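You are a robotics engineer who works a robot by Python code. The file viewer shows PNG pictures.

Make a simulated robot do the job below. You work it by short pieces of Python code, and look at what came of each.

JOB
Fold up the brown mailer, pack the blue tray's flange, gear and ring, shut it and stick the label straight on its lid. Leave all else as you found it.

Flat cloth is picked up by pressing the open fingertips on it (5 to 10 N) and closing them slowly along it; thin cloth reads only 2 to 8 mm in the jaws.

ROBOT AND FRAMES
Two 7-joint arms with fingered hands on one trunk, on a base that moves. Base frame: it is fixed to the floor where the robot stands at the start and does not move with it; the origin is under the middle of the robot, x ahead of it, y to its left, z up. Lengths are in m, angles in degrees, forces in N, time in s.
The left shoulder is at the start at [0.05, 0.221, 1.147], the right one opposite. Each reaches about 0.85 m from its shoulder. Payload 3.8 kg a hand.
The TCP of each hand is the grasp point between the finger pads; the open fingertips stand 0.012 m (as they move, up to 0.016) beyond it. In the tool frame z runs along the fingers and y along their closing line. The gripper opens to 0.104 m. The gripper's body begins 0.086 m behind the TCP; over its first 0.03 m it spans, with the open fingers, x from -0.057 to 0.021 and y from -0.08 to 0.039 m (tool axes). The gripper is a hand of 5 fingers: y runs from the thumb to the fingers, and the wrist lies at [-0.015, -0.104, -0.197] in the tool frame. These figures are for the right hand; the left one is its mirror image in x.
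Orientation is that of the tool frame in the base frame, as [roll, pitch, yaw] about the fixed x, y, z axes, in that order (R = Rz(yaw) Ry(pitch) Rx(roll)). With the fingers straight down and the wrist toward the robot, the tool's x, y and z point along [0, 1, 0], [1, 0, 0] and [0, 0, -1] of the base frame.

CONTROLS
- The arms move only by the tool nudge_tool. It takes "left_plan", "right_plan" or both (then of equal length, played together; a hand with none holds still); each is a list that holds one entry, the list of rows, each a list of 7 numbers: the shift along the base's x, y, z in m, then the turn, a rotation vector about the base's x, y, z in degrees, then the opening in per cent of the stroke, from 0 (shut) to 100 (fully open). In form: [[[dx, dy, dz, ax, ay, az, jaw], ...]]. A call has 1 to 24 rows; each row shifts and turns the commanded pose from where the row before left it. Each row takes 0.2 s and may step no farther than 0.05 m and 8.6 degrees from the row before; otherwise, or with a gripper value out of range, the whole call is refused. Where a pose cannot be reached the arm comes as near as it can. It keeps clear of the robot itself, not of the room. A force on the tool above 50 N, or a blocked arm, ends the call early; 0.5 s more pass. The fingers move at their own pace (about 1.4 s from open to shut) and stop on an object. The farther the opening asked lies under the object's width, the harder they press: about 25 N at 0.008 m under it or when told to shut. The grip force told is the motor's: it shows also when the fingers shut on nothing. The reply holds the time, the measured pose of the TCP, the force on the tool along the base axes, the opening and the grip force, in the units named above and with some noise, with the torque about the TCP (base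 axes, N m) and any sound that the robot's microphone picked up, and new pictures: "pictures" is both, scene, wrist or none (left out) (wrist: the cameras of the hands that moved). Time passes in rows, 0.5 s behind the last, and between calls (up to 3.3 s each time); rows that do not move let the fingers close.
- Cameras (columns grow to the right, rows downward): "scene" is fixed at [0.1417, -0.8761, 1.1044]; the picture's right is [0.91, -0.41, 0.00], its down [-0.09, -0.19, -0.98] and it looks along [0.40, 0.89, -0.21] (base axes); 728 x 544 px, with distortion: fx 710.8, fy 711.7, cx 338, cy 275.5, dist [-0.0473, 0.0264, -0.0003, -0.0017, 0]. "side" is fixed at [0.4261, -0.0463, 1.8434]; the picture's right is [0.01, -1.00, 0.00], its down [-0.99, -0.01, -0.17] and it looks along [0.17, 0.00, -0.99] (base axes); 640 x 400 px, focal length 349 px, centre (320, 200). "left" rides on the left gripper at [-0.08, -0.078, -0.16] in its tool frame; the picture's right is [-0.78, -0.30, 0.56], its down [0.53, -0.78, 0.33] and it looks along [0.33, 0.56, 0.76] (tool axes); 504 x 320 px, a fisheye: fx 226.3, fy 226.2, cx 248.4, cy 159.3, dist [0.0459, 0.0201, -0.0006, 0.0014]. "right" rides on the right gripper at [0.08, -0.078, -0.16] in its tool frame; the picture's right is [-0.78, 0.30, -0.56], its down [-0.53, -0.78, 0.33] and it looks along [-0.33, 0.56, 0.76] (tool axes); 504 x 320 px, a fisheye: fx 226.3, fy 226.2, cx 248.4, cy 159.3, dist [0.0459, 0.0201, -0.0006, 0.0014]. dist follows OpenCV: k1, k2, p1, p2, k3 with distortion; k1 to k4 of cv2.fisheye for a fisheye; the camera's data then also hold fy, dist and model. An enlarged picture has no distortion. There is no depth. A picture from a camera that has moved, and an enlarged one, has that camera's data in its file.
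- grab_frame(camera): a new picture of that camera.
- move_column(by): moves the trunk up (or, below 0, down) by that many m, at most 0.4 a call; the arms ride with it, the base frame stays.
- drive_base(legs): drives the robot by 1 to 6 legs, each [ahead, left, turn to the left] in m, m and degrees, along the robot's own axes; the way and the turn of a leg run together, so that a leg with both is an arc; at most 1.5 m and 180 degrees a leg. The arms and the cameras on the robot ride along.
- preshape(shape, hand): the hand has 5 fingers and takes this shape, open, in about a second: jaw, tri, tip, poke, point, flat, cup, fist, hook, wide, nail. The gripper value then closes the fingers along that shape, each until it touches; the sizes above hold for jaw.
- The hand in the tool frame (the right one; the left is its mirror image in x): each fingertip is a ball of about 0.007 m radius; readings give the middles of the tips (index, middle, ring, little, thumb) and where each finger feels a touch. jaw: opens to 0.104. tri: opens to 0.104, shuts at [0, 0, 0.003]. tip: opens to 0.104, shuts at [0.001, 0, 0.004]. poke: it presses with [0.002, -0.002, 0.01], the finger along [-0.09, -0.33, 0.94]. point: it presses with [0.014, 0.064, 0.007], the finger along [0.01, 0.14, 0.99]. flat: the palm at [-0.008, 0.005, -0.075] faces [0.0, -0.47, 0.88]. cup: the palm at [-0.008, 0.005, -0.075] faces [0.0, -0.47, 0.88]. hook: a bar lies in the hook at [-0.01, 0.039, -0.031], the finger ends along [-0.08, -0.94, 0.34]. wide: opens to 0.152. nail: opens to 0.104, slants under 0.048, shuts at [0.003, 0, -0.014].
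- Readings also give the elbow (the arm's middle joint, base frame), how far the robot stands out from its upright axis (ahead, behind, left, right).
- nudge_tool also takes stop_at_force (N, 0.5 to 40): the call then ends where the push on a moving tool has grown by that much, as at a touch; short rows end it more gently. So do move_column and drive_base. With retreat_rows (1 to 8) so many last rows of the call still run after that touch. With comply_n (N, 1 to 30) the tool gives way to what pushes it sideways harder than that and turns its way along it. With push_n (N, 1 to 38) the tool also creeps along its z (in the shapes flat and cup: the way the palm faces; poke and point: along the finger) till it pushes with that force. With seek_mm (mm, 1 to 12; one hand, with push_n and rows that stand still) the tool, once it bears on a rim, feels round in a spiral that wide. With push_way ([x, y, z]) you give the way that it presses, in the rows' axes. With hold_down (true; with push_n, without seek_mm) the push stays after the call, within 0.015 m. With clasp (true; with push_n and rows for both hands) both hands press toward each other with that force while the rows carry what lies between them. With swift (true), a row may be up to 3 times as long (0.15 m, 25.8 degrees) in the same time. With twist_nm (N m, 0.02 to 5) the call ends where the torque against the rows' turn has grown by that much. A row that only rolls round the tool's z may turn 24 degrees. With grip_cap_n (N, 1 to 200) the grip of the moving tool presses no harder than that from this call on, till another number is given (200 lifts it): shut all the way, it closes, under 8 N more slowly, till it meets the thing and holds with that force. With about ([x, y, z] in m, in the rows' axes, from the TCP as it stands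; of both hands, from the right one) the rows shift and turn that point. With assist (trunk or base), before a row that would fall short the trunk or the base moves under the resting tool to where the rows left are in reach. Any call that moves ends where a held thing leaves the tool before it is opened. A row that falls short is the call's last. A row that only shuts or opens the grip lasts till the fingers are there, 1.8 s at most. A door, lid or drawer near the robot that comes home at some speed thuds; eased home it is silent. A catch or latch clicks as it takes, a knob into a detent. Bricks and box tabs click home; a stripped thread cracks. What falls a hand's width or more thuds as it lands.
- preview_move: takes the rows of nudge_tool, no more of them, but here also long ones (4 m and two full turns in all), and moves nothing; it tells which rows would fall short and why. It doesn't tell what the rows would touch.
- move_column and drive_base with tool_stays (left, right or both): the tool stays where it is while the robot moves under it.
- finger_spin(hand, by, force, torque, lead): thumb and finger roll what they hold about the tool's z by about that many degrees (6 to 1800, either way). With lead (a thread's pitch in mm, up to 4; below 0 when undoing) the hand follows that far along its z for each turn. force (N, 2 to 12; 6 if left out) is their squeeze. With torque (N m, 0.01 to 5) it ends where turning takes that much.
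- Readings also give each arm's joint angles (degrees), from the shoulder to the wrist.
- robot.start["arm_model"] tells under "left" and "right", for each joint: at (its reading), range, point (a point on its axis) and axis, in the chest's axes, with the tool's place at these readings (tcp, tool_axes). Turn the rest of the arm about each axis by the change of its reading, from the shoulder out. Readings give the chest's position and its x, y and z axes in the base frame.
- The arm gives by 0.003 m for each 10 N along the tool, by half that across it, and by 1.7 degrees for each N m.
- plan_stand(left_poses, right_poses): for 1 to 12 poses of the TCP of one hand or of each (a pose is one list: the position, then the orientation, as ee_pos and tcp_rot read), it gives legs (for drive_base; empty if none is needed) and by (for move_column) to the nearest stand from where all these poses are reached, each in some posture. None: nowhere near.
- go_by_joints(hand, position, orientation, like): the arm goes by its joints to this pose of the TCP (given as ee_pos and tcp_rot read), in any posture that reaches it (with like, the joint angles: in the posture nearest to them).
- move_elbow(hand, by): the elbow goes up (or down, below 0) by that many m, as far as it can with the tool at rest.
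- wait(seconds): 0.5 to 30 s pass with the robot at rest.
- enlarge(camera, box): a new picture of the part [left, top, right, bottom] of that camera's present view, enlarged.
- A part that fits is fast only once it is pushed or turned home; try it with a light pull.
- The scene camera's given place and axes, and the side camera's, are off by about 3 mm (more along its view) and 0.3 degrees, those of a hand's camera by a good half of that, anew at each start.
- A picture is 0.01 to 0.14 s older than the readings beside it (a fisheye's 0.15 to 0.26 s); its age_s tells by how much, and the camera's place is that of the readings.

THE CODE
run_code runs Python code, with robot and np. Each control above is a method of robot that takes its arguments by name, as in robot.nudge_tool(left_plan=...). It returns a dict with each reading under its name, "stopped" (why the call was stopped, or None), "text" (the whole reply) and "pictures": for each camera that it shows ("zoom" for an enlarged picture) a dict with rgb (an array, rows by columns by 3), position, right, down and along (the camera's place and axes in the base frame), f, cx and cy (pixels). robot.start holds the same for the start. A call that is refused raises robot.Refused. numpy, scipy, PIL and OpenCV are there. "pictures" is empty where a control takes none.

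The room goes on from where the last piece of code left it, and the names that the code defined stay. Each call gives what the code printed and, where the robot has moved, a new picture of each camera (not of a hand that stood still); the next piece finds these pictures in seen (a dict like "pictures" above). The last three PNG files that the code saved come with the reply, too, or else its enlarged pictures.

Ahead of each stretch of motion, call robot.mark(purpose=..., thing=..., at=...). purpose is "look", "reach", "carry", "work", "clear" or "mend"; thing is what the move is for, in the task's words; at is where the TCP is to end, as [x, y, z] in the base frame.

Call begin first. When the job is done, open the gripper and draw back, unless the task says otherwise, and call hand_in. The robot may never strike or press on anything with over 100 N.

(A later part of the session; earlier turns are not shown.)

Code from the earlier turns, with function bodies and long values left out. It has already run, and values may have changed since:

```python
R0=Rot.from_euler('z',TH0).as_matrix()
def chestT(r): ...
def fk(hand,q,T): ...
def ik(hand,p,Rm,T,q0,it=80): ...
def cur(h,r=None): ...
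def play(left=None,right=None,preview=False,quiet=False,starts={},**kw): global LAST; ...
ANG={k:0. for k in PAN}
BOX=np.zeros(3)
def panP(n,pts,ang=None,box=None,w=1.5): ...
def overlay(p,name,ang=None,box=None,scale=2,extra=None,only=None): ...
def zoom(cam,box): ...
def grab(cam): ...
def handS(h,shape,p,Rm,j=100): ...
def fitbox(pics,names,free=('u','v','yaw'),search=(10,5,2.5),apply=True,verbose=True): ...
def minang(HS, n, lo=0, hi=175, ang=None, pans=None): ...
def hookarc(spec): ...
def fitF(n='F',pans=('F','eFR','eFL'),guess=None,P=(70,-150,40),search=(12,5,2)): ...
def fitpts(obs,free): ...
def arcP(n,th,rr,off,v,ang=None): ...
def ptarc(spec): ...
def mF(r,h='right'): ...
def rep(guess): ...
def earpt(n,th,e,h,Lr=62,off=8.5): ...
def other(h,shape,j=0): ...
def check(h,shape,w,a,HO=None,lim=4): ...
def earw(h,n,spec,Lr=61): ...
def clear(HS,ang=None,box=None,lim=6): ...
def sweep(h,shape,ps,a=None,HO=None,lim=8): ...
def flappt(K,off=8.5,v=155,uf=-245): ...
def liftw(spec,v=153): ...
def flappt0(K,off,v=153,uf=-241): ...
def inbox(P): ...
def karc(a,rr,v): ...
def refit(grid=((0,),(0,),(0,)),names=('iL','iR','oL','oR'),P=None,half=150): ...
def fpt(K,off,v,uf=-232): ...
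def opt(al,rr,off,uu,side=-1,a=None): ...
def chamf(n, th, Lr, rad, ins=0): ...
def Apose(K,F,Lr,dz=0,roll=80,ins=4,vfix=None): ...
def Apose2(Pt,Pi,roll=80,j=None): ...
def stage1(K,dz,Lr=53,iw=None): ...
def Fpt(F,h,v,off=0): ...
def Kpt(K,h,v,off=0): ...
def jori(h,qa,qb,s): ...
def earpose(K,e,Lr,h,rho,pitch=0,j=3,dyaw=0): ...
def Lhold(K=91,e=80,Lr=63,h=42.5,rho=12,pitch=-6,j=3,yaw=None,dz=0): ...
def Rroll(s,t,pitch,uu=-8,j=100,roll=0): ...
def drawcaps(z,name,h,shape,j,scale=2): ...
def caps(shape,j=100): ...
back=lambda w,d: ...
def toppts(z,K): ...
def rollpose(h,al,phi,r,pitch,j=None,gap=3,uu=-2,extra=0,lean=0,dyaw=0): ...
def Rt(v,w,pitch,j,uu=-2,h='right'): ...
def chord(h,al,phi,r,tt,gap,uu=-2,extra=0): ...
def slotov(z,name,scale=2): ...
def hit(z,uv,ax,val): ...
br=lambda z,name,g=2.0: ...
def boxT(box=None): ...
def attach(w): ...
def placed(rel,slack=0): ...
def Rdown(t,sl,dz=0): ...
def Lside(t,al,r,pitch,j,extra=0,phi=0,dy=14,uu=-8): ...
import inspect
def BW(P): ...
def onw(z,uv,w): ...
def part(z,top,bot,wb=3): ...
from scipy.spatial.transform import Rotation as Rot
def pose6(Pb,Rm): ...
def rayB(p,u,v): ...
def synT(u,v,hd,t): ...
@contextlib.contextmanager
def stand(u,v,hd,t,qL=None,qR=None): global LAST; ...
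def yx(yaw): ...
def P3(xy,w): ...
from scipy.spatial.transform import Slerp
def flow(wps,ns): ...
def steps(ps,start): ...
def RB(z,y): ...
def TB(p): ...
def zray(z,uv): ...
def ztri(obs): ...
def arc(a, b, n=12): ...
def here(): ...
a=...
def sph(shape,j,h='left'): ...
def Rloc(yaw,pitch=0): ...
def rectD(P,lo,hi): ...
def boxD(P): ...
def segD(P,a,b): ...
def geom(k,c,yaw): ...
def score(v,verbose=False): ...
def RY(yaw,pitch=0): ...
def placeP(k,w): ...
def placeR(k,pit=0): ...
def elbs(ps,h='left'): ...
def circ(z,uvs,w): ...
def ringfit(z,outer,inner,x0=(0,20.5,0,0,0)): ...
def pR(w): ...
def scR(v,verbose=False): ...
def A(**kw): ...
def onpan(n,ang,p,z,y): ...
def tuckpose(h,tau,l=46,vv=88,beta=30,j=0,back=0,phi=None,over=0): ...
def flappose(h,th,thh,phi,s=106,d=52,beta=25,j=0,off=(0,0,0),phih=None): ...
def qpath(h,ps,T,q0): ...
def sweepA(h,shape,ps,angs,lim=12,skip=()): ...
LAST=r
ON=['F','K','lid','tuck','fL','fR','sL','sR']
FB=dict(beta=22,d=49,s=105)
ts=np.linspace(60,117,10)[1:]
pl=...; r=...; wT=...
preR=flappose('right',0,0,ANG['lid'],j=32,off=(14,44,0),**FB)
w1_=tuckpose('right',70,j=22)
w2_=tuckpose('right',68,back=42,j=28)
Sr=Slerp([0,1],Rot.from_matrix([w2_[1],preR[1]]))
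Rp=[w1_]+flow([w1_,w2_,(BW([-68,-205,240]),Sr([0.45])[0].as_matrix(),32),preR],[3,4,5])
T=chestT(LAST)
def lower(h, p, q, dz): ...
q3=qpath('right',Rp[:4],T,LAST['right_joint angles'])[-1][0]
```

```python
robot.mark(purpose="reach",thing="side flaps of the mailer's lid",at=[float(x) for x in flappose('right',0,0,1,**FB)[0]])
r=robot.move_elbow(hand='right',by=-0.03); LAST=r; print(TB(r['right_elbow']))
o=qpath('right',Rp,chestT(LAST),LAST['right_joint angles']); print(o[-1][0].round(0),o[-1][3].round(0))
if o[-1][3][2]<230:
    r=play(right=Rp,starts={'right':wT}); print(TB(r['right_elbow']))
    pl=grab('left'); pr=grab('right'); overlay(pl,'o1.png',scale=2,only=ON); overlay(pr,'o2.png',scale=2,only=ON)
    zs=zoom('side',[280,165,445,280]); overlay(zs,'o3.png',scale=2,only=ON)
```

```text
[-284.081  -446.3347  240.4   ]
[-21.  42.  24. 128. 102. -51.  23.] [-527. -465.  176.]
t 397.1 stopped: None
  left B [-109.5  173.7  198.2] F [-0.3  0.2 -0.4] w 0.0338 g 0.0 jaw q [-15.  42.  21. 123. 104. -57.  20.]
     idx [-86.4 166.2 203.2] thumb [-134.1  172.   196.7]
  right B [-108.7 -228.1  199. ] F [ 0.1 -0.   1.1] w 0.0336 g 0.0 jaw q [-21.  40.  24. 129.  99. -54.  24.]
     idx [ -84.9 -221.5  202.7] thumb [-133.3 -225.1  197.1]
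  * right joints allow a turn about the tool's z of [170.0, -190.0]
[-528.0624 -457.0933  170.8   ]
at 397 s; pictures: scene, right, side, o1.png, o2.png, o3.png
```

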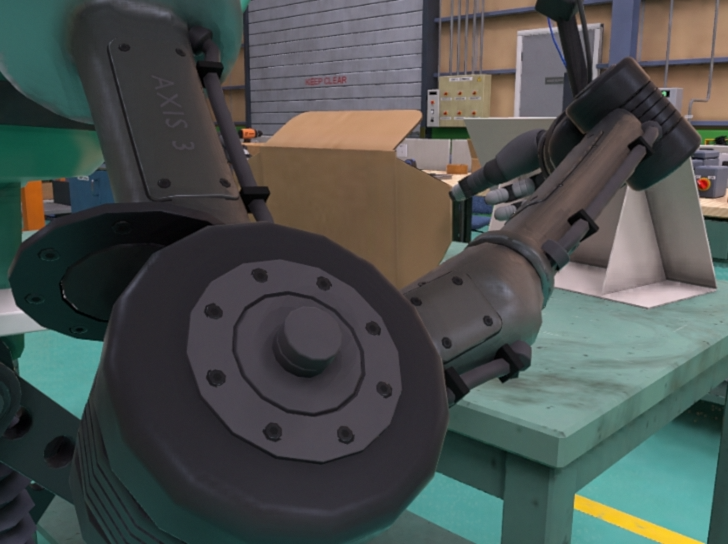

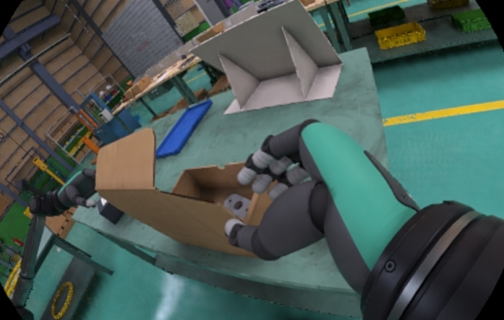

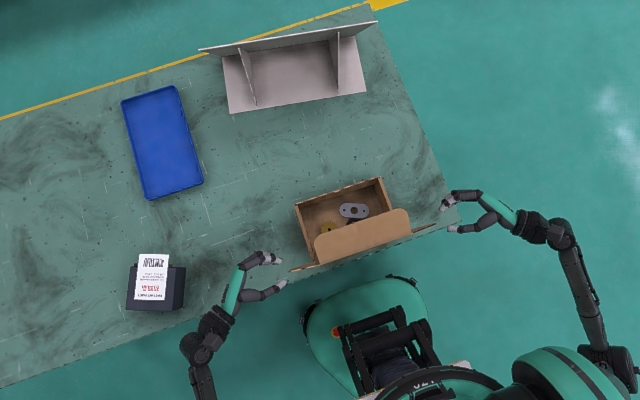

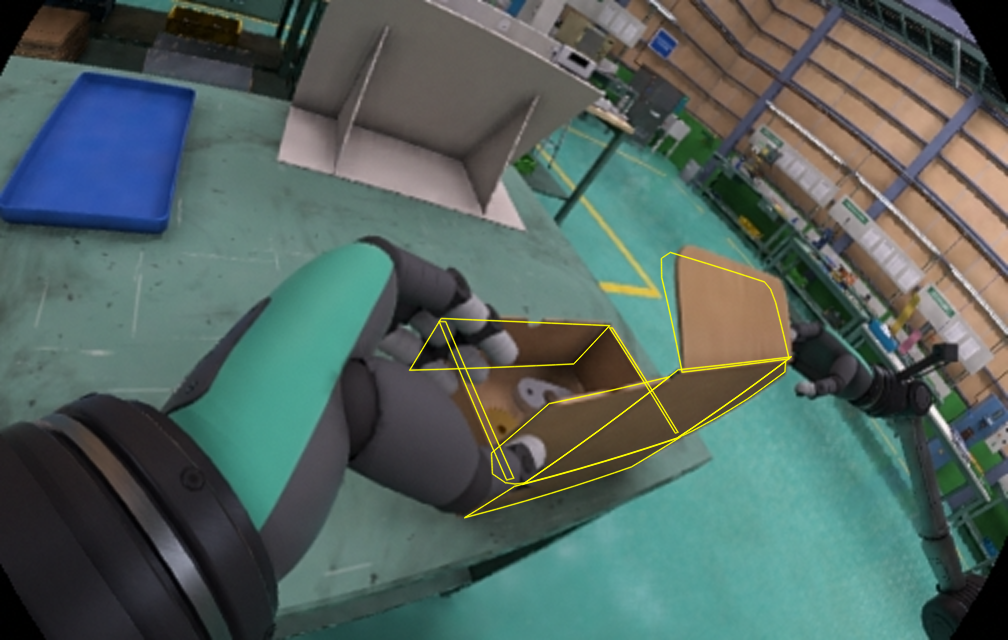

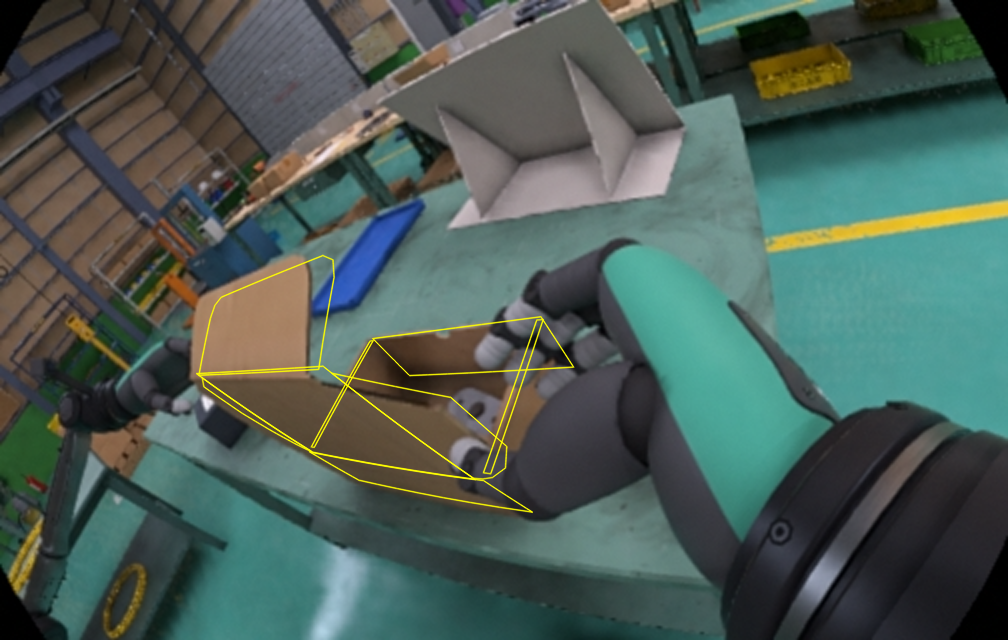

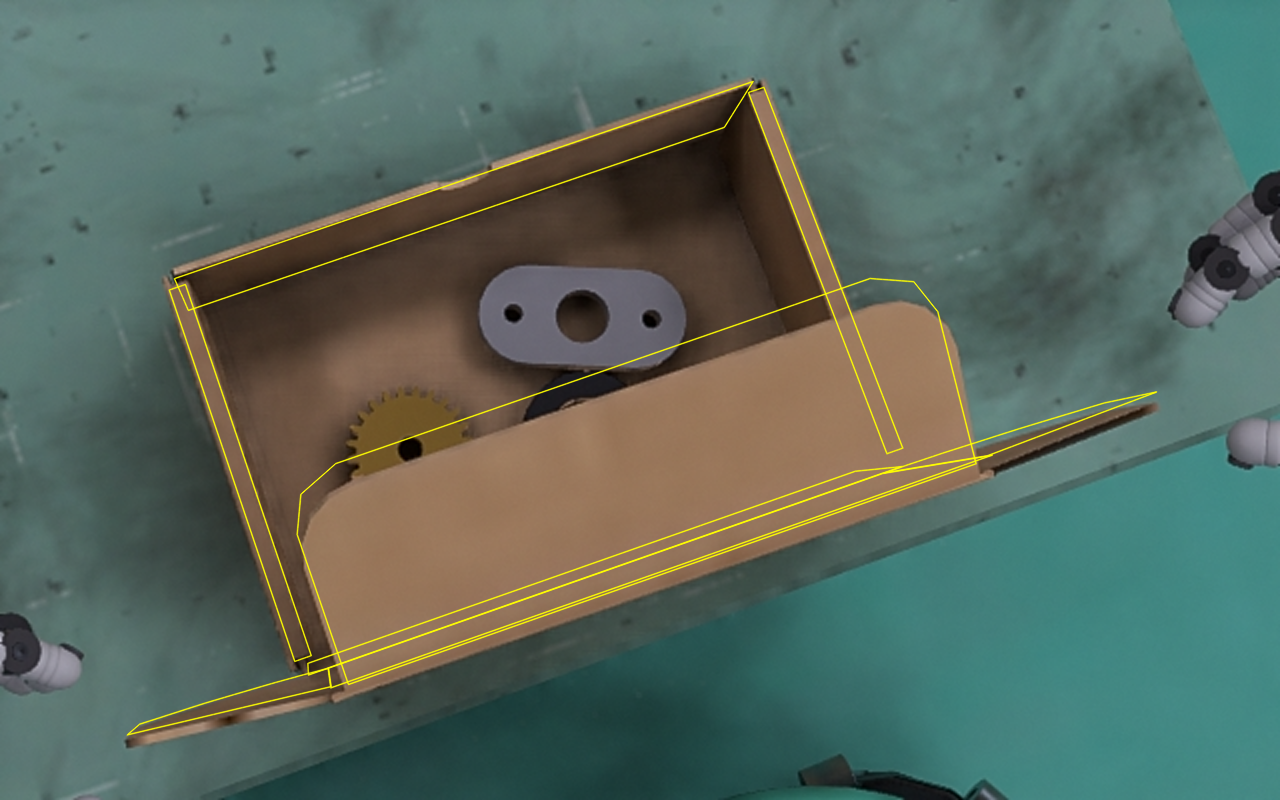

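```python
ANG['lid']=-0.3; ANG['tuck']=60; BOX[:]=[-27.8,-24.3,1.4]
overlay(zs,'o3.png',scale=2,only=ON)
L0=ANG['lid']
def fp(h,th,thh,phi,**k):
    kk=dict(FB); kk.update(k); return flappose(h,th,thh,phi,phih=L0,**kk)
seq=[(t,min(t+6,30+0.31*t) if t>0 else 6,L0) for t in np.linspace(0,100,15)]
seq=[(t,float(np.interp(t,[0,40,70,100],[6,44,58,60])),L0) for t in np.linspace(3,100,15)]+[(100,60,f) for f in np.linspace(L0,43,9)[1:]]
for h in ('left','right'):
    ps=[fp(h,*x,j=3) for x in seq]; print(steps(ps[1:],ps[0]))
    qs=sweepA(h,'jaw',ps,[A(fL=x[0],fR=x[0],lid=x[2]) for x in seq],skip=('fL:th','fL:fin','fR:th','fR:fin')); print(qs[-1].round(0))
print(np.round(inbox(TB(ps[-1][0])),1))
```

```text
(np.float64(10.9), np.float64(6.6))
left near {'tuck:fin': (11.5, 22), 'tuck:palm': (10.9, 22), 'sL:fin': (9.0, 22), 'iL:fin': (10.1, 22)} err 0.1 
   qmin [ -13.   18.  -32.   38.  102. -104.  -25.] qmax [ 59.  44.  14. 124. 115. -55.  18.] dq 8.0
[  59.   18.  -32.   38.  106. -104.  -25.]
(np.float64(10.9), np.float64(6.6))
right near {'tuck:fin': (11.5, 22), 'tuck:palm': (10.9, 22), 'sR:fin': (8.9, 22), 'iR:fin': (10.0, 22)} err 0.1 
   qmin [ -13.   17.  -32.   38.  102. -103.  -25.] qmax [ 59.  45.  13. 125. 115. -54.  18.] dq 8.0
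[  59.   17.  -32.   38.  106. -103.  -25.]
[[  22.4 -102.   128.3]]
at 397 s; pictures: o3.png
```

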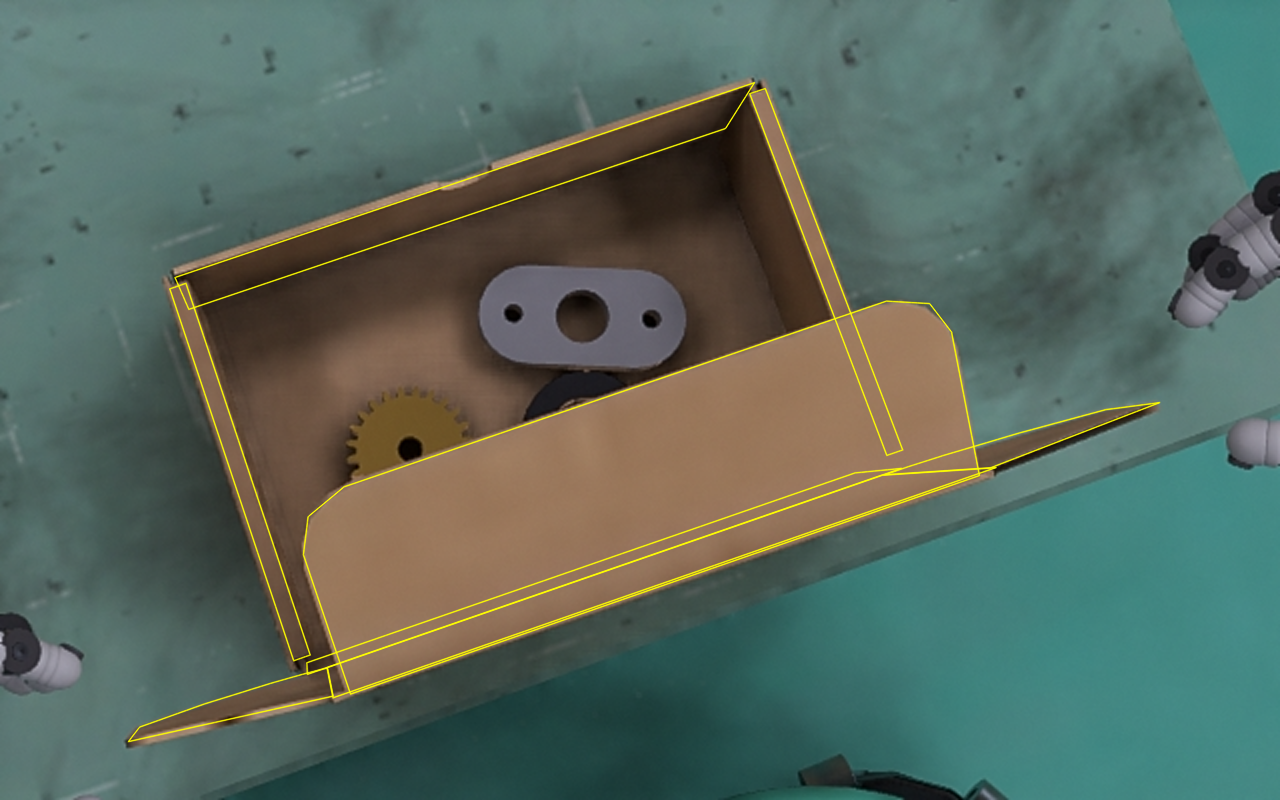

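```python
th0={'left':5.0,'right':1.0}; G={}; PP={}
for h in ('left','right'):
    s_=cur(h)+(32,); G[h]=fp(h,th0[h],6,L0,j=0)
    PP[h]=flow([s_,fp(h,th0[h],6,L0,j=24,off=(4,14,0)),fp(h,th0[h],6,L0,j=12)],[2,2])+[G[h]]*3
r=play(left=PP['left'],right=PP['right'],grip_cap_n=10)
```

```text
t 399.9 stopped: None
  left B [-115.1  134.5  182. ] F [-0.1 -0.9  0.3] w 0.0 g 9.9 jaw q [-15.  40.  15. 126. 100. -53.  19.]
     idx [-110.7  128.8  185.7] thumb [-125.   132.9  179.9]
  right B [-113.7 -185.4  183.3] F [ 0.   1.  -0.4] w 0.0013 g 10.2 jaw q [-16.  40.  15. 127.  99. -53.  19.]
     idx [-109.6 -179.4  187. ] thumb [-123.1 -184.3  183.3]
  * left_mean force [0.12, -0.79, -0.04]
  * left_touch [[-0.0059, 0.0005, 0.0037], [0.0108, -0.0008, 0.0032], [0.0268, -0.0011, 0.0009], None, [0.0009, -0.0028, 0.0026]]
  * right_mean force [-0.12, 0.83, -0.18]
  * right_touch [[0.0056, 0.0003, 0.0041], [-0.0111, -0.0007, 0.0036], [-0.0275, -0.0021, 0.0015], None, [0.0, -0.0039, 0.0017]]
  * left joints allow a turn about the tool's z of [180.0, -160.0]
  * right joints allow a turn about the tool's z of [160.0, -180.0]
at 400 s; pictures: scene, right, left, side
```

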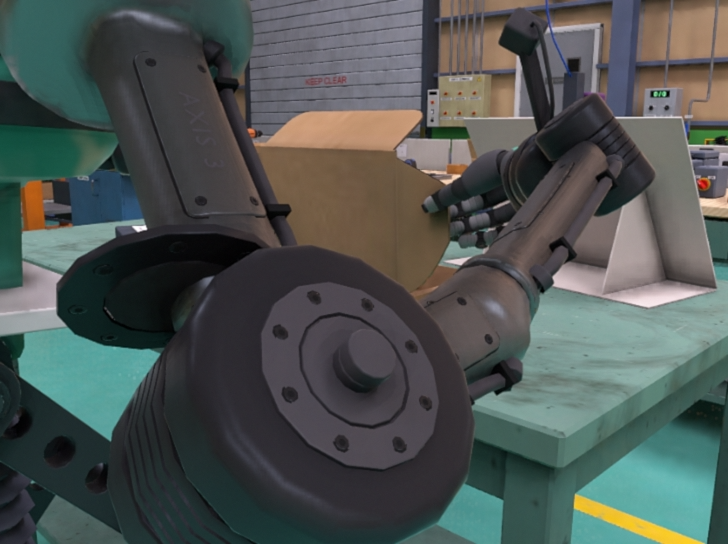

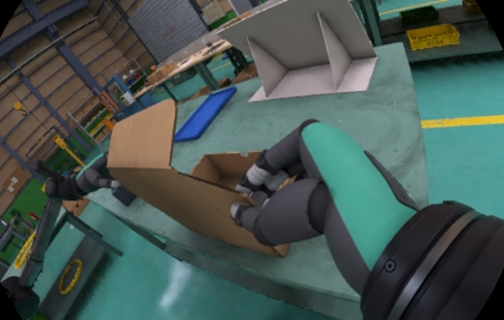

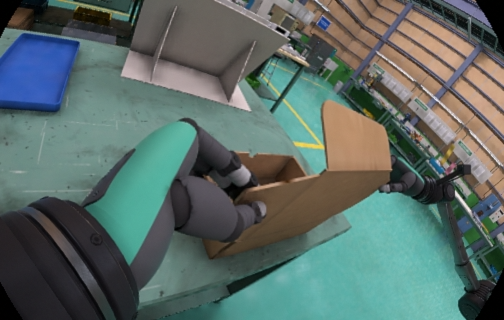

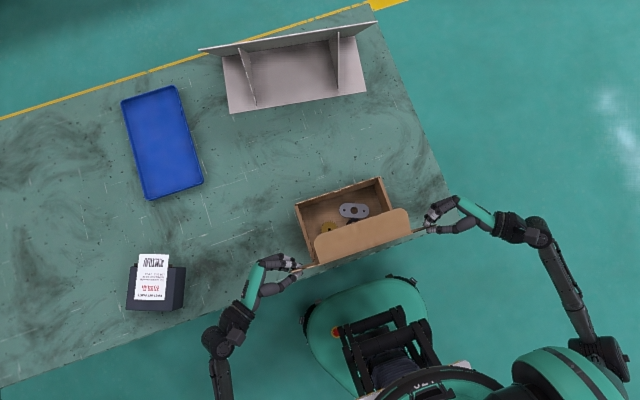

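```python
s1=[(t,float(np.interp(t,[0,40,70,100],[6,46,59,61])),L0) for t in np.linspace(3,99,15)[1:]]
PL=[fp('left',*x,j=0) for x in s1]; PR=[fp('right',*x,j=0) for x in s1]
print(steps(PL,G['left']),steps(PR,G['right']))
robot.mark(purpose="work",thing="side flaps of the mailer's lid",at=[float(x) for x in PR[-1][0]])
r=play(left=PL,right=PR,starts=G); WL,WR=PL[-1],PR[-1]
a=A(fL=99,fR=99)
zs=zoom('side',[280,165,445,280]); overlay(zs,'o1.png',ang=a,scale=2,only=ON)
```

```text
(np.float64(5.9), np.float64(9.9)) (np.float64(7.6), np.float64(9.9))
Traceback (most recent call last):
  File "code213", line 5, in <module>
    r=play(left=PL,right=PR,starts=G); WL,WR=PL[-1],PR[-1]
  File "code12", line 32, in play
    r=robot.nudge_tool(**{h+'_plan':[v[i:i+24]] for h,v in pl.items()},**kw)
Refused: row 1 steps farther than a row can; nothing moved
at 400 s; pictures: scene, side
```

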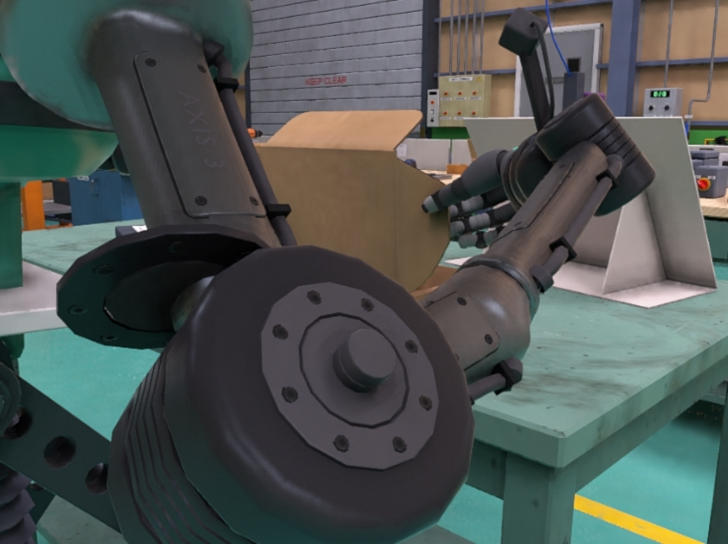

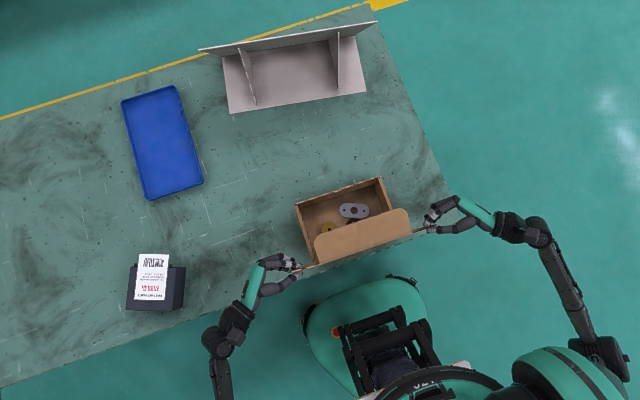

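```python
s1=[(t,float(np.interp(t,[3,40,70,100],[6,46,59,61])),L0) for t in np.linspace(3,99,15)[1:]]
PL=[fp('left',*x,j=0) for x in s1]; PR=[fp('right',*x,j=0) for x in s1]
print(steps(PL,G['left']),steps(PR,G['right']))
r=play(left=PL,right=PR,starts=G); WL,WR=PL[-1],PR[-1]
a=A(fL=99,fR=99)
zs=zoom('side',[280,165,445,280]); overlay(zs,'o1.png',ang=a,scale=2,only=ON)
```

```text
(np.float64(5.9), np.float64(7.4)) (np.float64(7.6), np.float64(7.4))
t 403.2 stopped: None
  left B [-70.8  85.3 188.3] F [0.1 8.4 1.6] w 0.0003 g 9.8 jaw q [  46.   28.  -25.   73.  112. -102.   -6.]
     idx [-74.1  81.  192.5] thumb [-78.   95.6 185.2]
  right B [ -66.4 -131.5  188.6] F [ 3.3 -4.7  4.6] w 0.0001 g 9.8 jaw q [  45.   28.  -25.   74.  112. -102.   -6.]
     idx [ -69.3 -126.9  191.4] thumb [ -73.6 -140.2  186. ]
  * left_touch [[-0.0071, 0.0063, -0.0195], [0.0119, 0.0002, 0.0], [0.0289, 0.0028, 0.0005], None, [0.0012, -0.0089, 0.0065]]
  * right_touch [[0.0051, -0.0029, 0.0007], [-0.0115, -0.0001, 0.0023], [-0.0293, 0.003, 0.0004], None, [-0.0001, -0.006, 0.0059]]
  * left joints allow a turn about the tool's z of [40.0, -140.0]
  * right joints allow a turn about the tool's z of [140.0, -40.0]
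at 403 s; pictures: scene, right, left, side, o1.png
```

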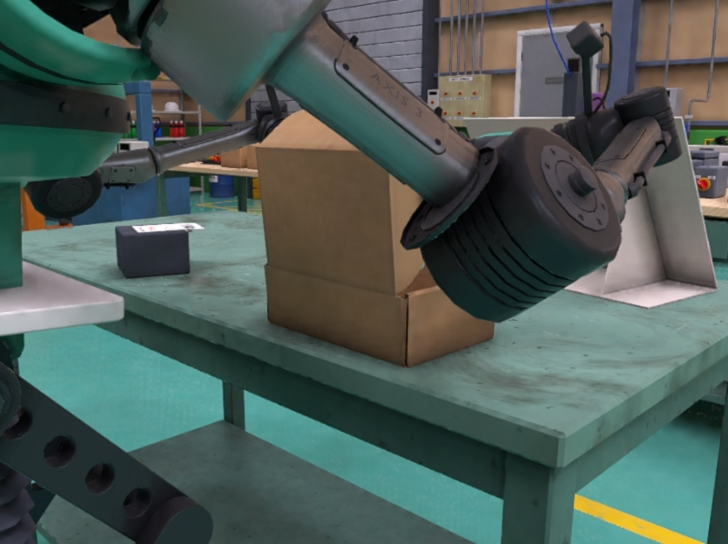

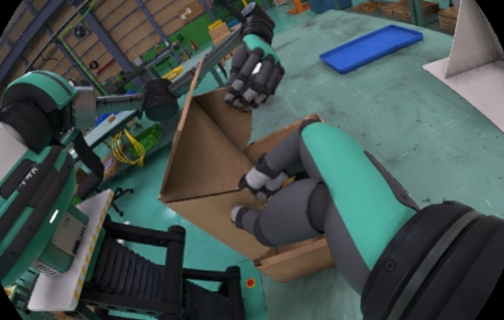

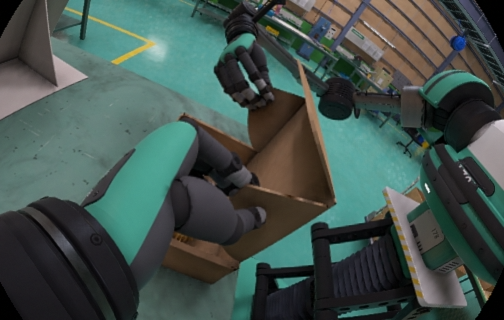

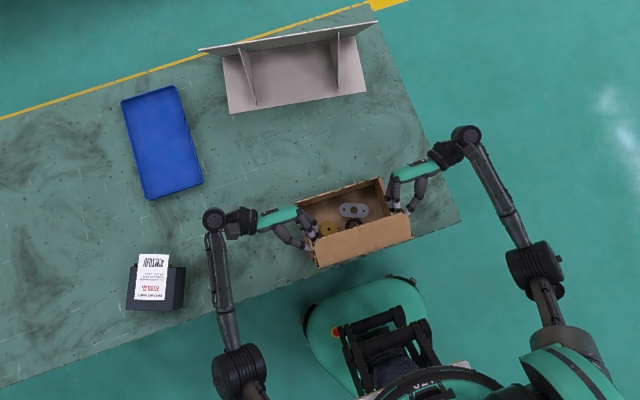

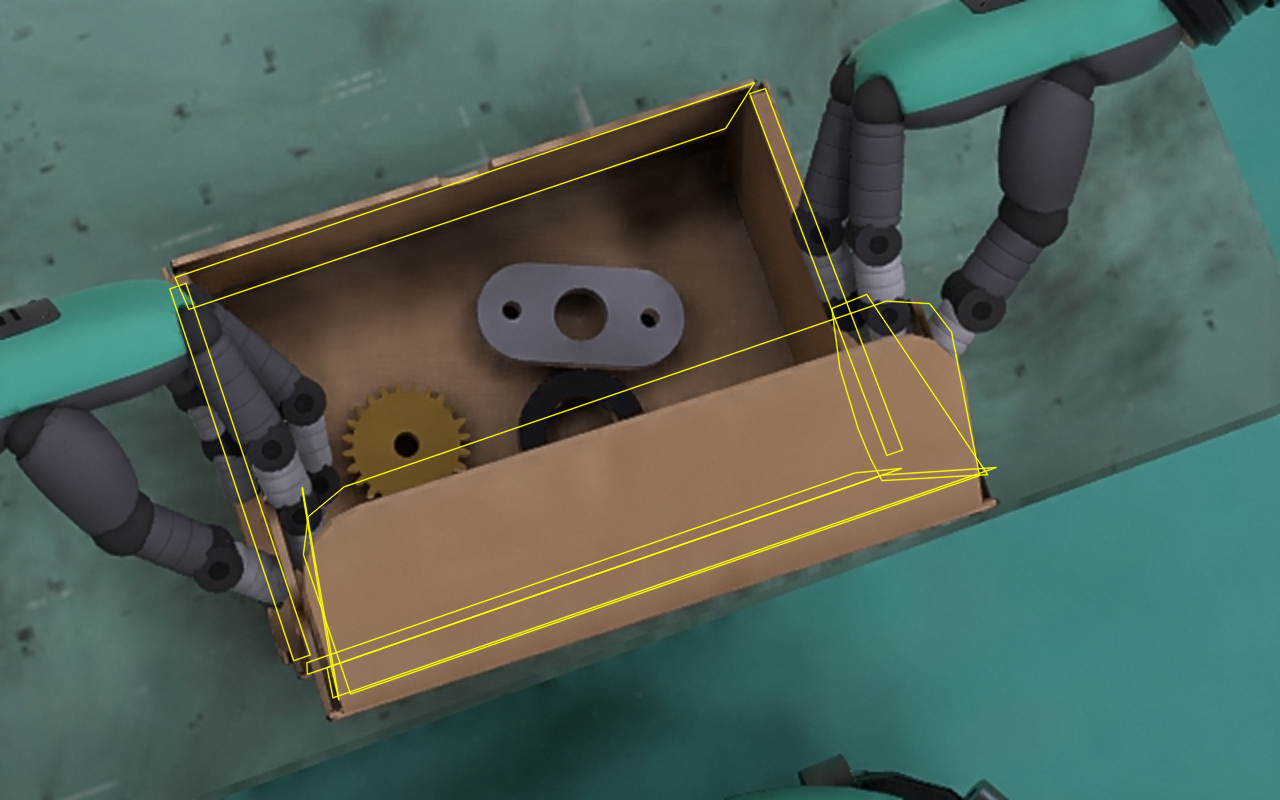

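```python
z1=zoom('side',[292,222,340,272]); z2=zoom('side',[375,188,425,246]); pl=grab('left'); pr=grab('right')
a=A(fL=88,fR=90,lid=-3)
overlay(z1,'o1.png',ang=a,scale=1,only=ON); overlay(z2,'o2.png',ang=a,scale=1,only=ON)
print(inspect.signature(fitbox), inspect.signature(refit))
from PIL import Image
overlay(pl,'a.png',ang=a,scale=2,only=ON); overlay(pr,'b.png',ang=a,scale=2,only=ON)
im=Image.new('RGB',(1008,1280)); im.paste(Image.open('a.png'),(0,0)); im.paste(Image.open('b.png'),(0,640)); im.save('o3.png')
Image.open('o1.png').save('o1.png'); Image.open('o2.png').save('o2.png')
```

```text
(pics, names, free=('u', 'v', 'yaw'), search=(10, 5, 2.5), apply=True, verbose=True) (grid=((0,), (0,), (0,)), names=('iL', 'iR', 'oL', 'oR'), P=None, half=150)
at 403 s; pictures: o3.png, o1.png, o2.png
```

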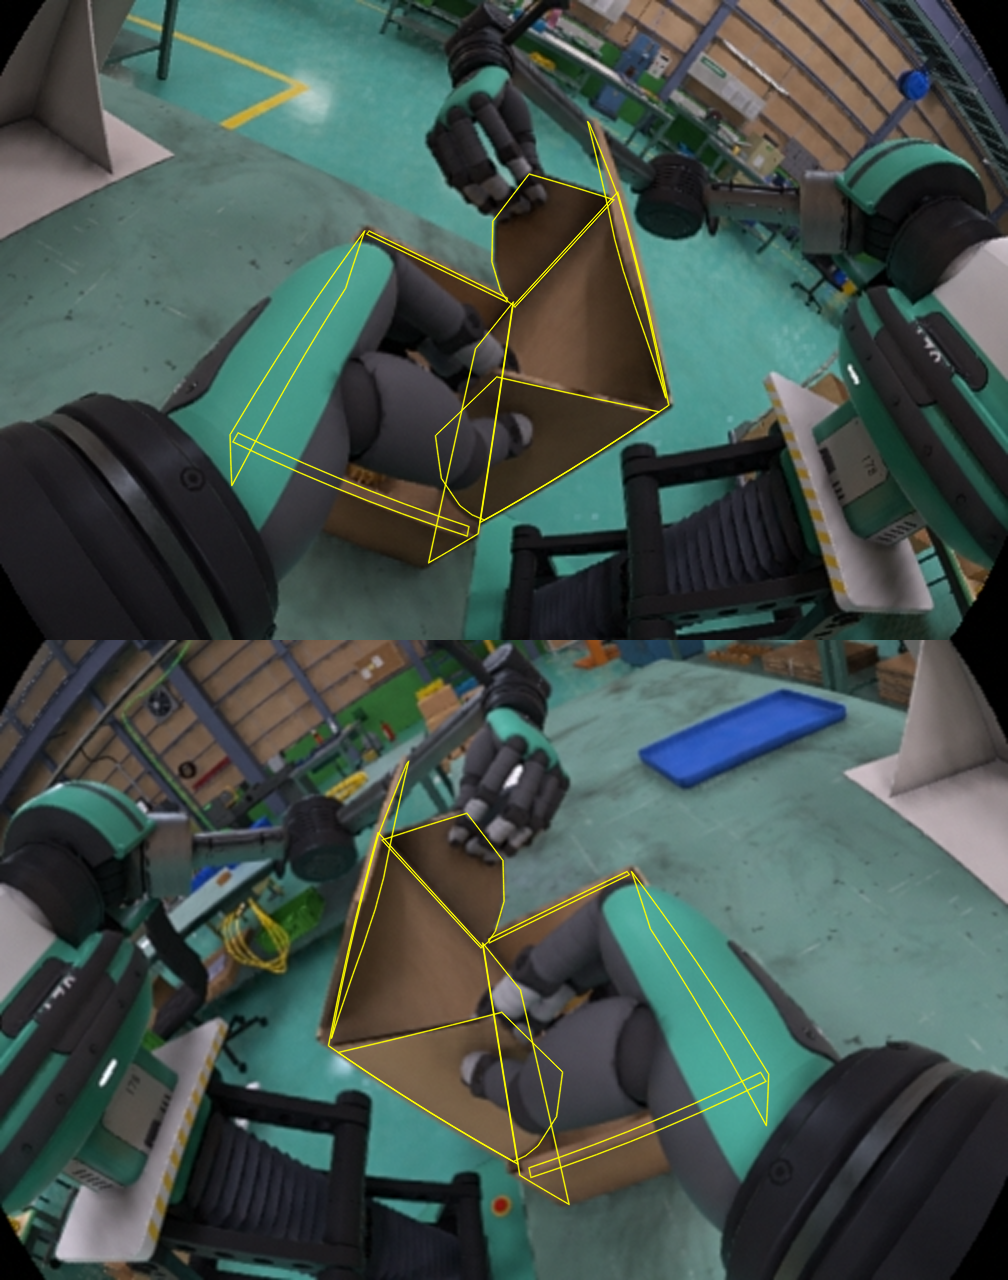

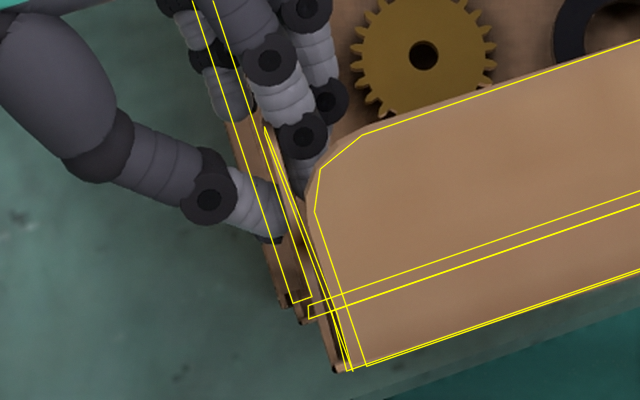

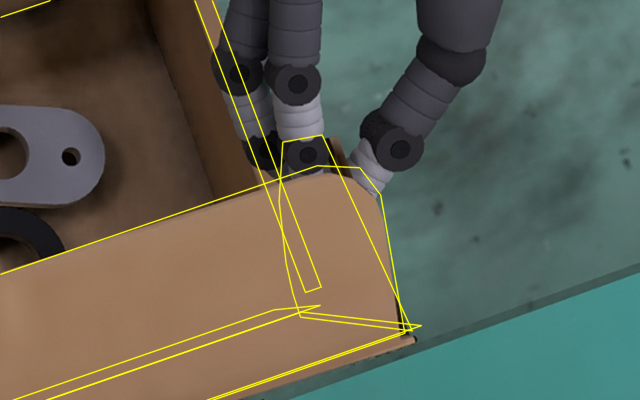

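```python
s2=[(100.5,63,L0),(102,65,L0),(102,65,L0)]
PL=[fp('left',*x,j=0) for x in s2]; PR=[fp('right',*x,j=0) for x in s2]
for h in ('left','right'):
    o=qpath(h,[fp(h,102,65,f) for f in np.linspace(L0,43,9)],chestT(LAST),LAST[h+'_joint angles']); print(o[-1][0].round(0),round(o[-1][1],1))
r=play(left=PL,right=PR,starts={'left':WL,'right':WR},grip_cap_n=4); WL,WR=PL[-1],PR[-1]
def look3(a):
    z1=zoom('side',[285,180,430,275]); pl=grab('left'); pr=grab('right')
    overlay(pl,'a.png',ang=a,scale=2,only=ON); overlay(pr,'b.png',ang=a,scale=2,only=ON)
    im=Image.new('RGB',(1008,1280)); im.paste(Image.open('a.png'),(0,0)); im.paste(Image.open('b.png'),(0,640)); im.save('o3.png')
    overlay(z1,'o1.png',ang=a,scale=2,only=ON); Image.fromarray(z1['rgb']).resize((1280,800),Image.LANCZOS).save('o2.png')
    return z1,pl,pr
z1,pl,pr=look3(A(fL=95,fR=95,lid=-3))
```

```text
[  66.   13.  -34.   24.  103. -109.  -32.] 0.0
[  67.   12.  -34.   24.  103. -109.  -33.] 0.0
t 404.3 stopped: None
  left B [-71.3  79.1 188.6] F [1.4 6.3 3.2] w 0.0 g 3.8 jaw q [  49.   26.  -27.   69.  111. -106.   -8.]
     idx [-76.   74.9 191.8] thumb [-81.2  92.1 185.6]
  right B [ -67.2 -127.9  186.5] F [ 0.6 -3.7  3.2] w 0.0011 g 4.4 jaw q [  48.   26.  -27.   70.  112. -105.   -8.]
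     idx [ -71.5 -124.   191.1] thumb [ -74.6 -136.5  185.7]
  * left_touch [[-0.0064, 0.0018, -0.0182], None, [0.0288, 0.0016, -0.0014], None, [-0.0003, -0.0127, 0.0054]]
  * right_touch [[0.0053, -0.0019, 0.0012], [-0.0122, -0.0001, 0.0019], [-0.0295, 0.0043, -0.0012], None, [0.0011, -0.0066, 0.0053]]
  * left joints allow a turn about the tool's z of [40.0, -140.0]
  * right joints allow a turn about the tool's z of [140.0, -40.0]
at 404 s; pictures: scene, right, left, side, o3.png, o1.png, o2.png
```

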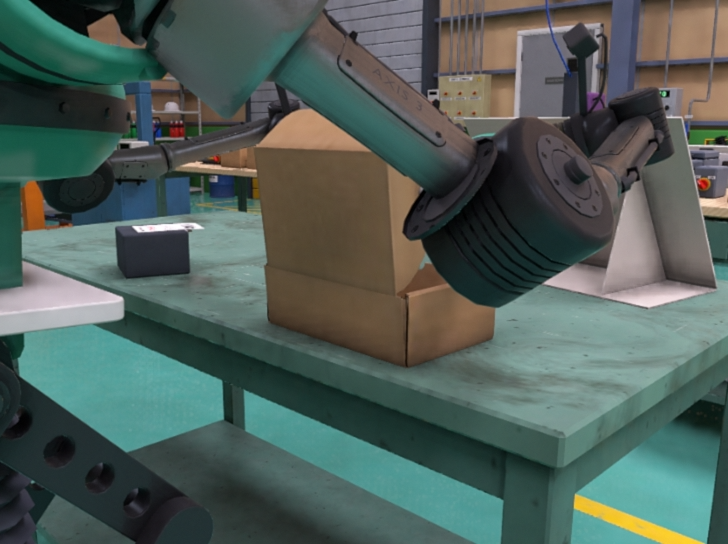

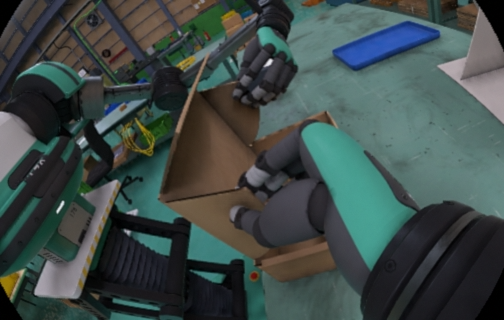

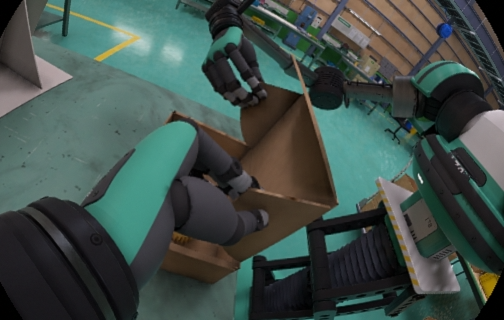

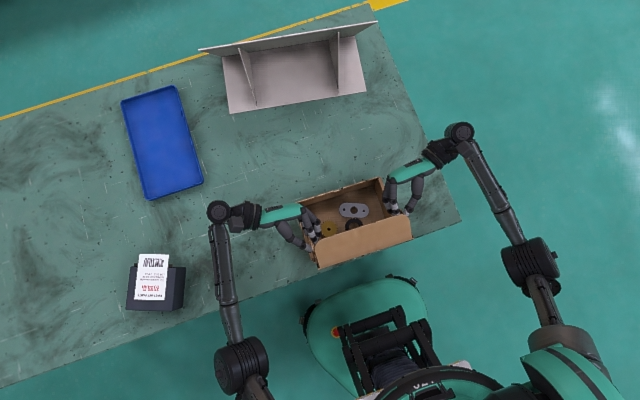

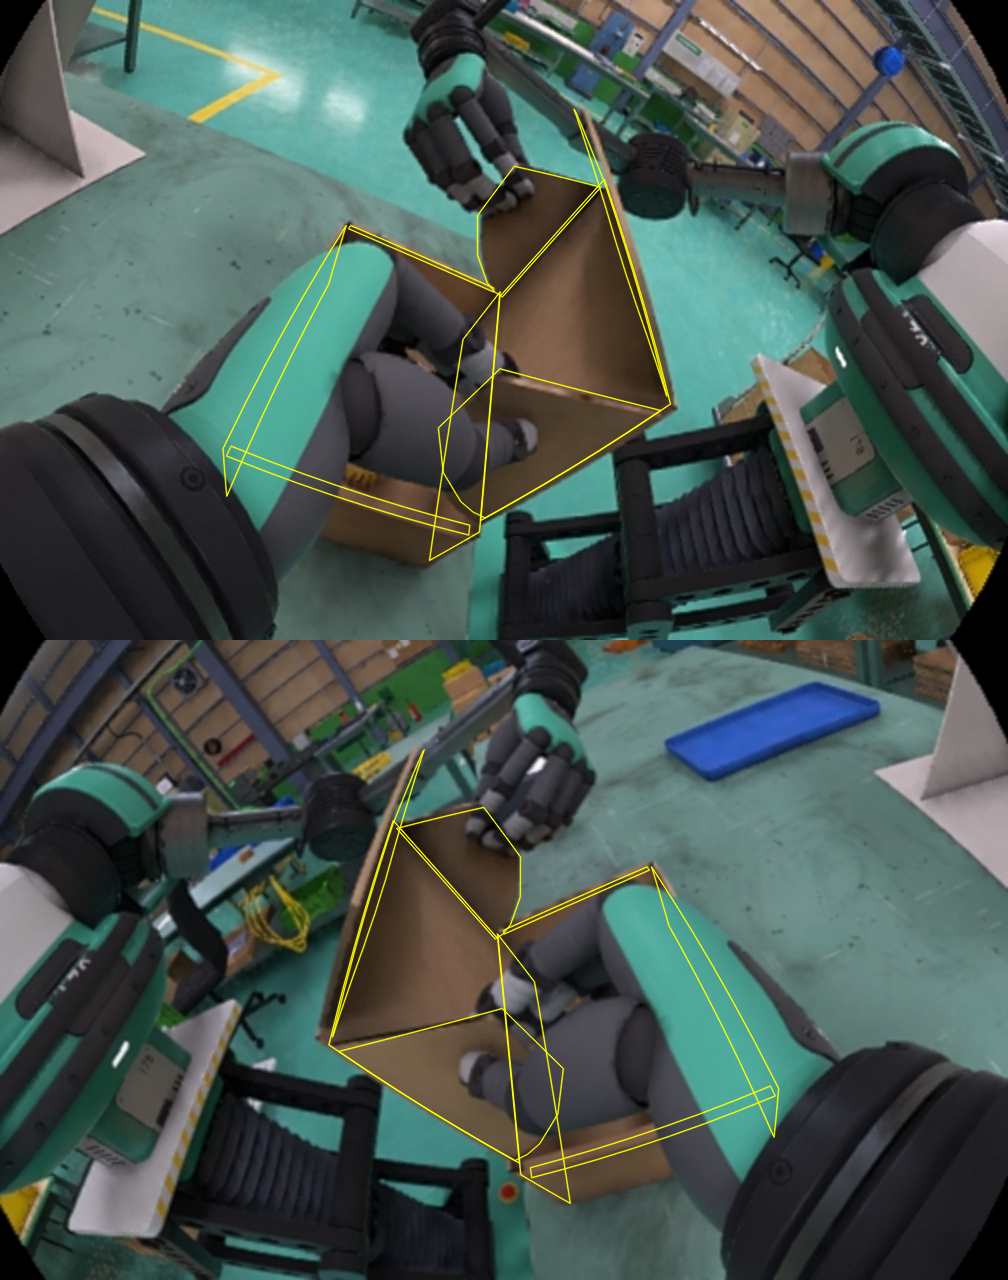

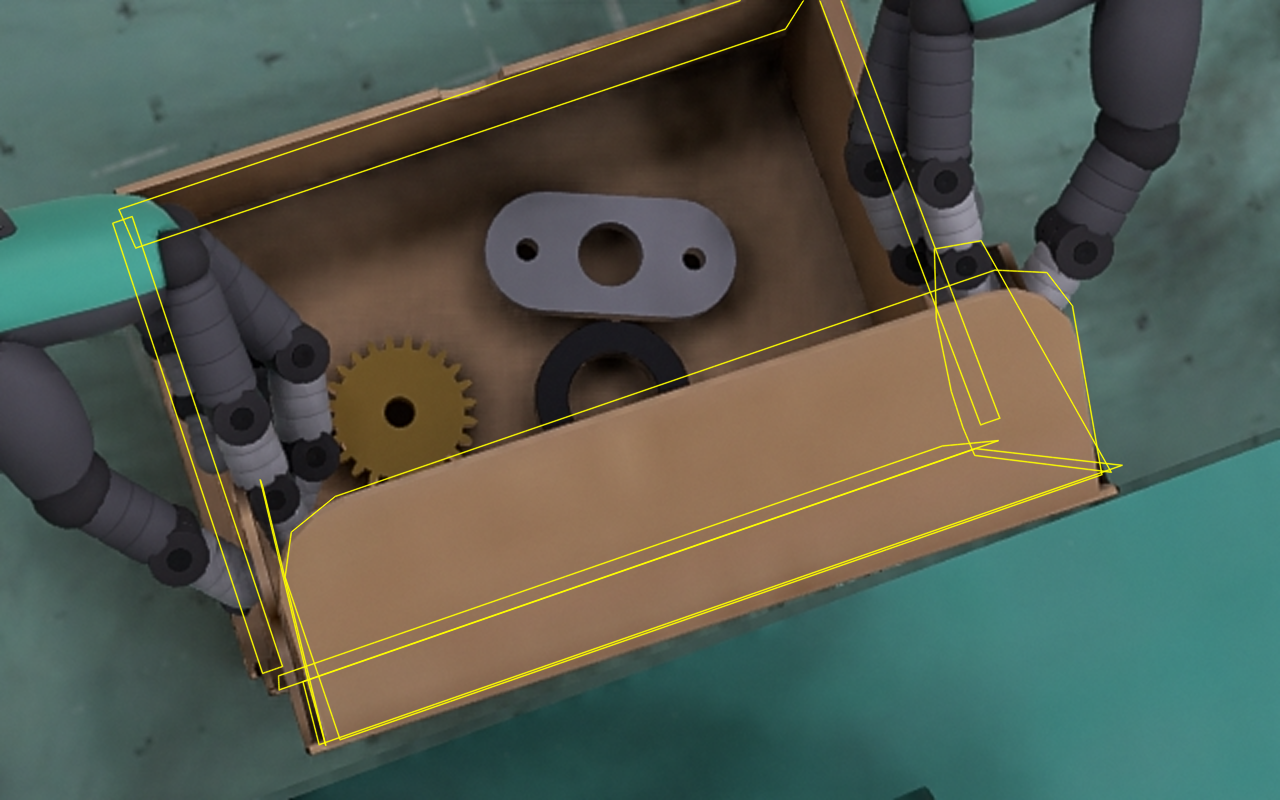

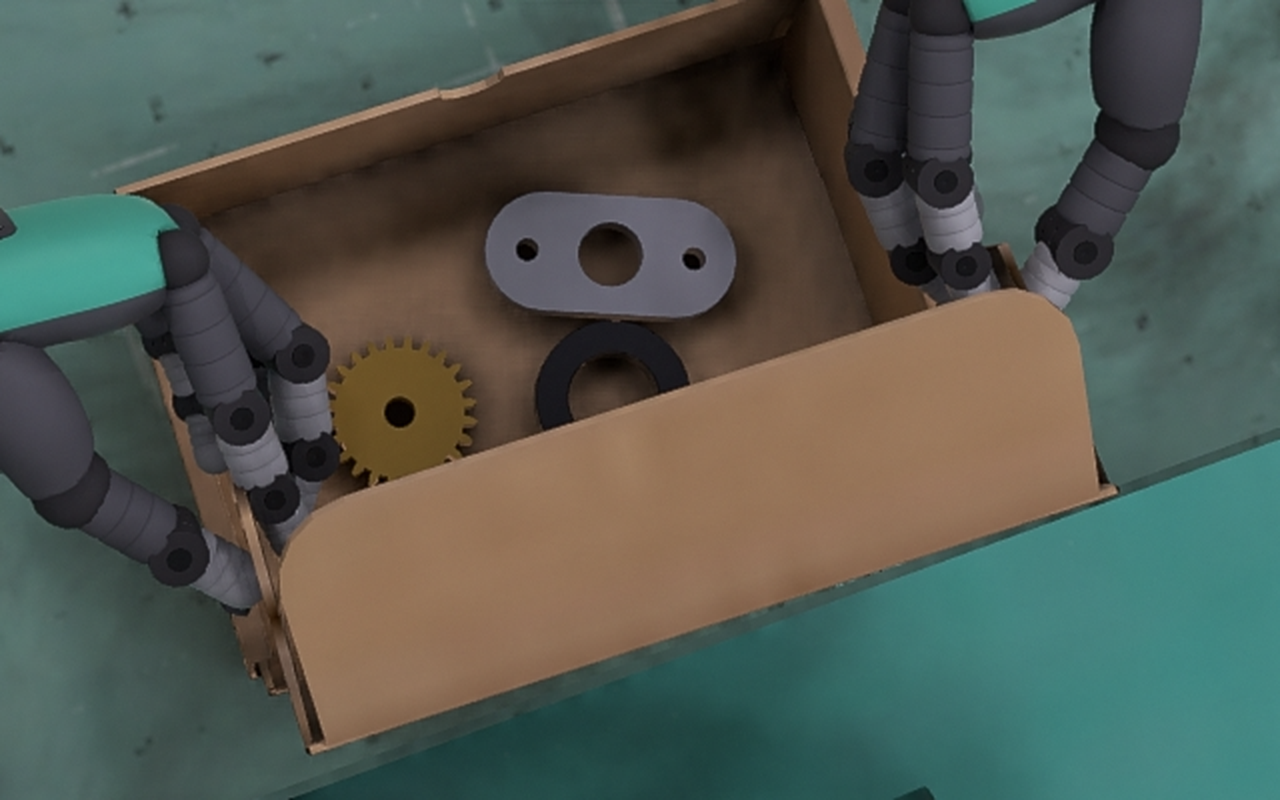

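```python
BOX[:]=[-26.8,-23.5,0.4]; ANG.update(fL=93,fR=93,lid=-3.7)
Hh=panP('lid',[(-154.5,0),(-154.5,100)],ANG,None); Hp=Hh[0]; Hax=(Hh[1]-Hh[0])/np.linalg.norm(Hh[1]-Hh[0]); print(Hp,Hax)
M0={h:TB(cur(h)[0]) for h in ('left','right')}; W0={'left':WL,'right':WR}
def tilt(h,dphi,inw=0):
    p=Hp+Rot.from_rotvec(Hax*np.radians(dphi)).apply(M0[h]-Hp); sg=1 if h=='left' else -1
    return (W0[h][0]+R0@((p-M0[h]-sg*inw*Hax)/1000),W0[h][1],0)
for h in ('left','right'):
    ps=[tilt(h,f,1.5) for f in np.linspace(0,47,9)]
    print(np.round(inbox(TB(ps[-1][0])),1)); qs=sweepA(h,'jaw',ps,[A(lid=-3.7+f) for f in np.linspace(0,47,9)],skip=('fL:th','fL:fin','fR:th','fR:fin'))
fs=np.linspace(0,30,7)[1:]
PL=[tilt('left',f,min(1.5,f/6)) for f in fs]; PR=[tilt('right',f,min(1.5,f/6)) for f in fs]
robot.mark(purpose="work",thing="lid of the brown mailer",at=[float(x) for x in tilt('right',47)[0]])
r=play(left=PL,right=PR,starts=W0); WL,WR=PL[-1],PR[-1]
z1,pl,pr=look3(A(lid=26))
```

```text
[-108.6774  -24.0716   78.3754] [-0.007  1.     0.   ]
[[ 25.2  97.3 123.2]]
left near {'tuck:palm': (8.3, 8), 'sL:fin': (7.5, 8), 'iL:fin': (7.6, 8)} err 1.4 
   qmin [  48.    8.  -35.   11.  101. -110.  -39.] qmax [  72.   25.  -27.   70.  111. -105.   -8.] dq 15.0
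[[  26.3 -100.3  122. ]]
right near {'F:fin': (11.2, 8), 'tuck:palm': (10.3, 8), 'eFR:fin': (11.0, 8), 'oR:fin': (10.1, 8), 'sR:fin': (5.2, 8), 'iR:fin': (5.4, 8)} err 0.7 
   qmin [  49.    8.  -36.   11.  101. -110.  -39.] qmax [  72.   25.  -27.   69.  111. -104.   -8.] dq 17.0
t 406.2 stopped: None
  left B [-23.   79.  154.4] F [2.  3.  3.9] w 0.0 g 3.6 jaw q [  60.   18.  -31.   42.  106. -109.  -22.]
     idx [-26.2  72.1 158.2] thumb [-34.9  92.1 154.6]
  right B [ -20.1 -125.8  152.2] F [-0.4 -1.8  2.7] w 0.0004 g 3.8 jaw q [  58.   18.  -31.   45.  106. -108.  -21.]
     idx [ -24.2 -119.9  156.7] thumb [ -28.2 -135.1  153. ]
  * left_touch [[-0.0069, 0.0038, -0.0191], None, None, None, [-0.0025, -0.0132, 0.0074]]
  * right_touch [[0.0048, -0.0007, 0.0017], [-0.0116, 0.0018, 0.0028], None, None, [0.0031, -0.0061, 0.0047]]
  * left joints allow a turn about the tool's z of [10.0, -120.0]
  * right joints allow a turn about the tool's z of [120.0, -20.0]
at 406 s; pictures: scene, right, left, side, o3.png, o1.png, o2.png
```

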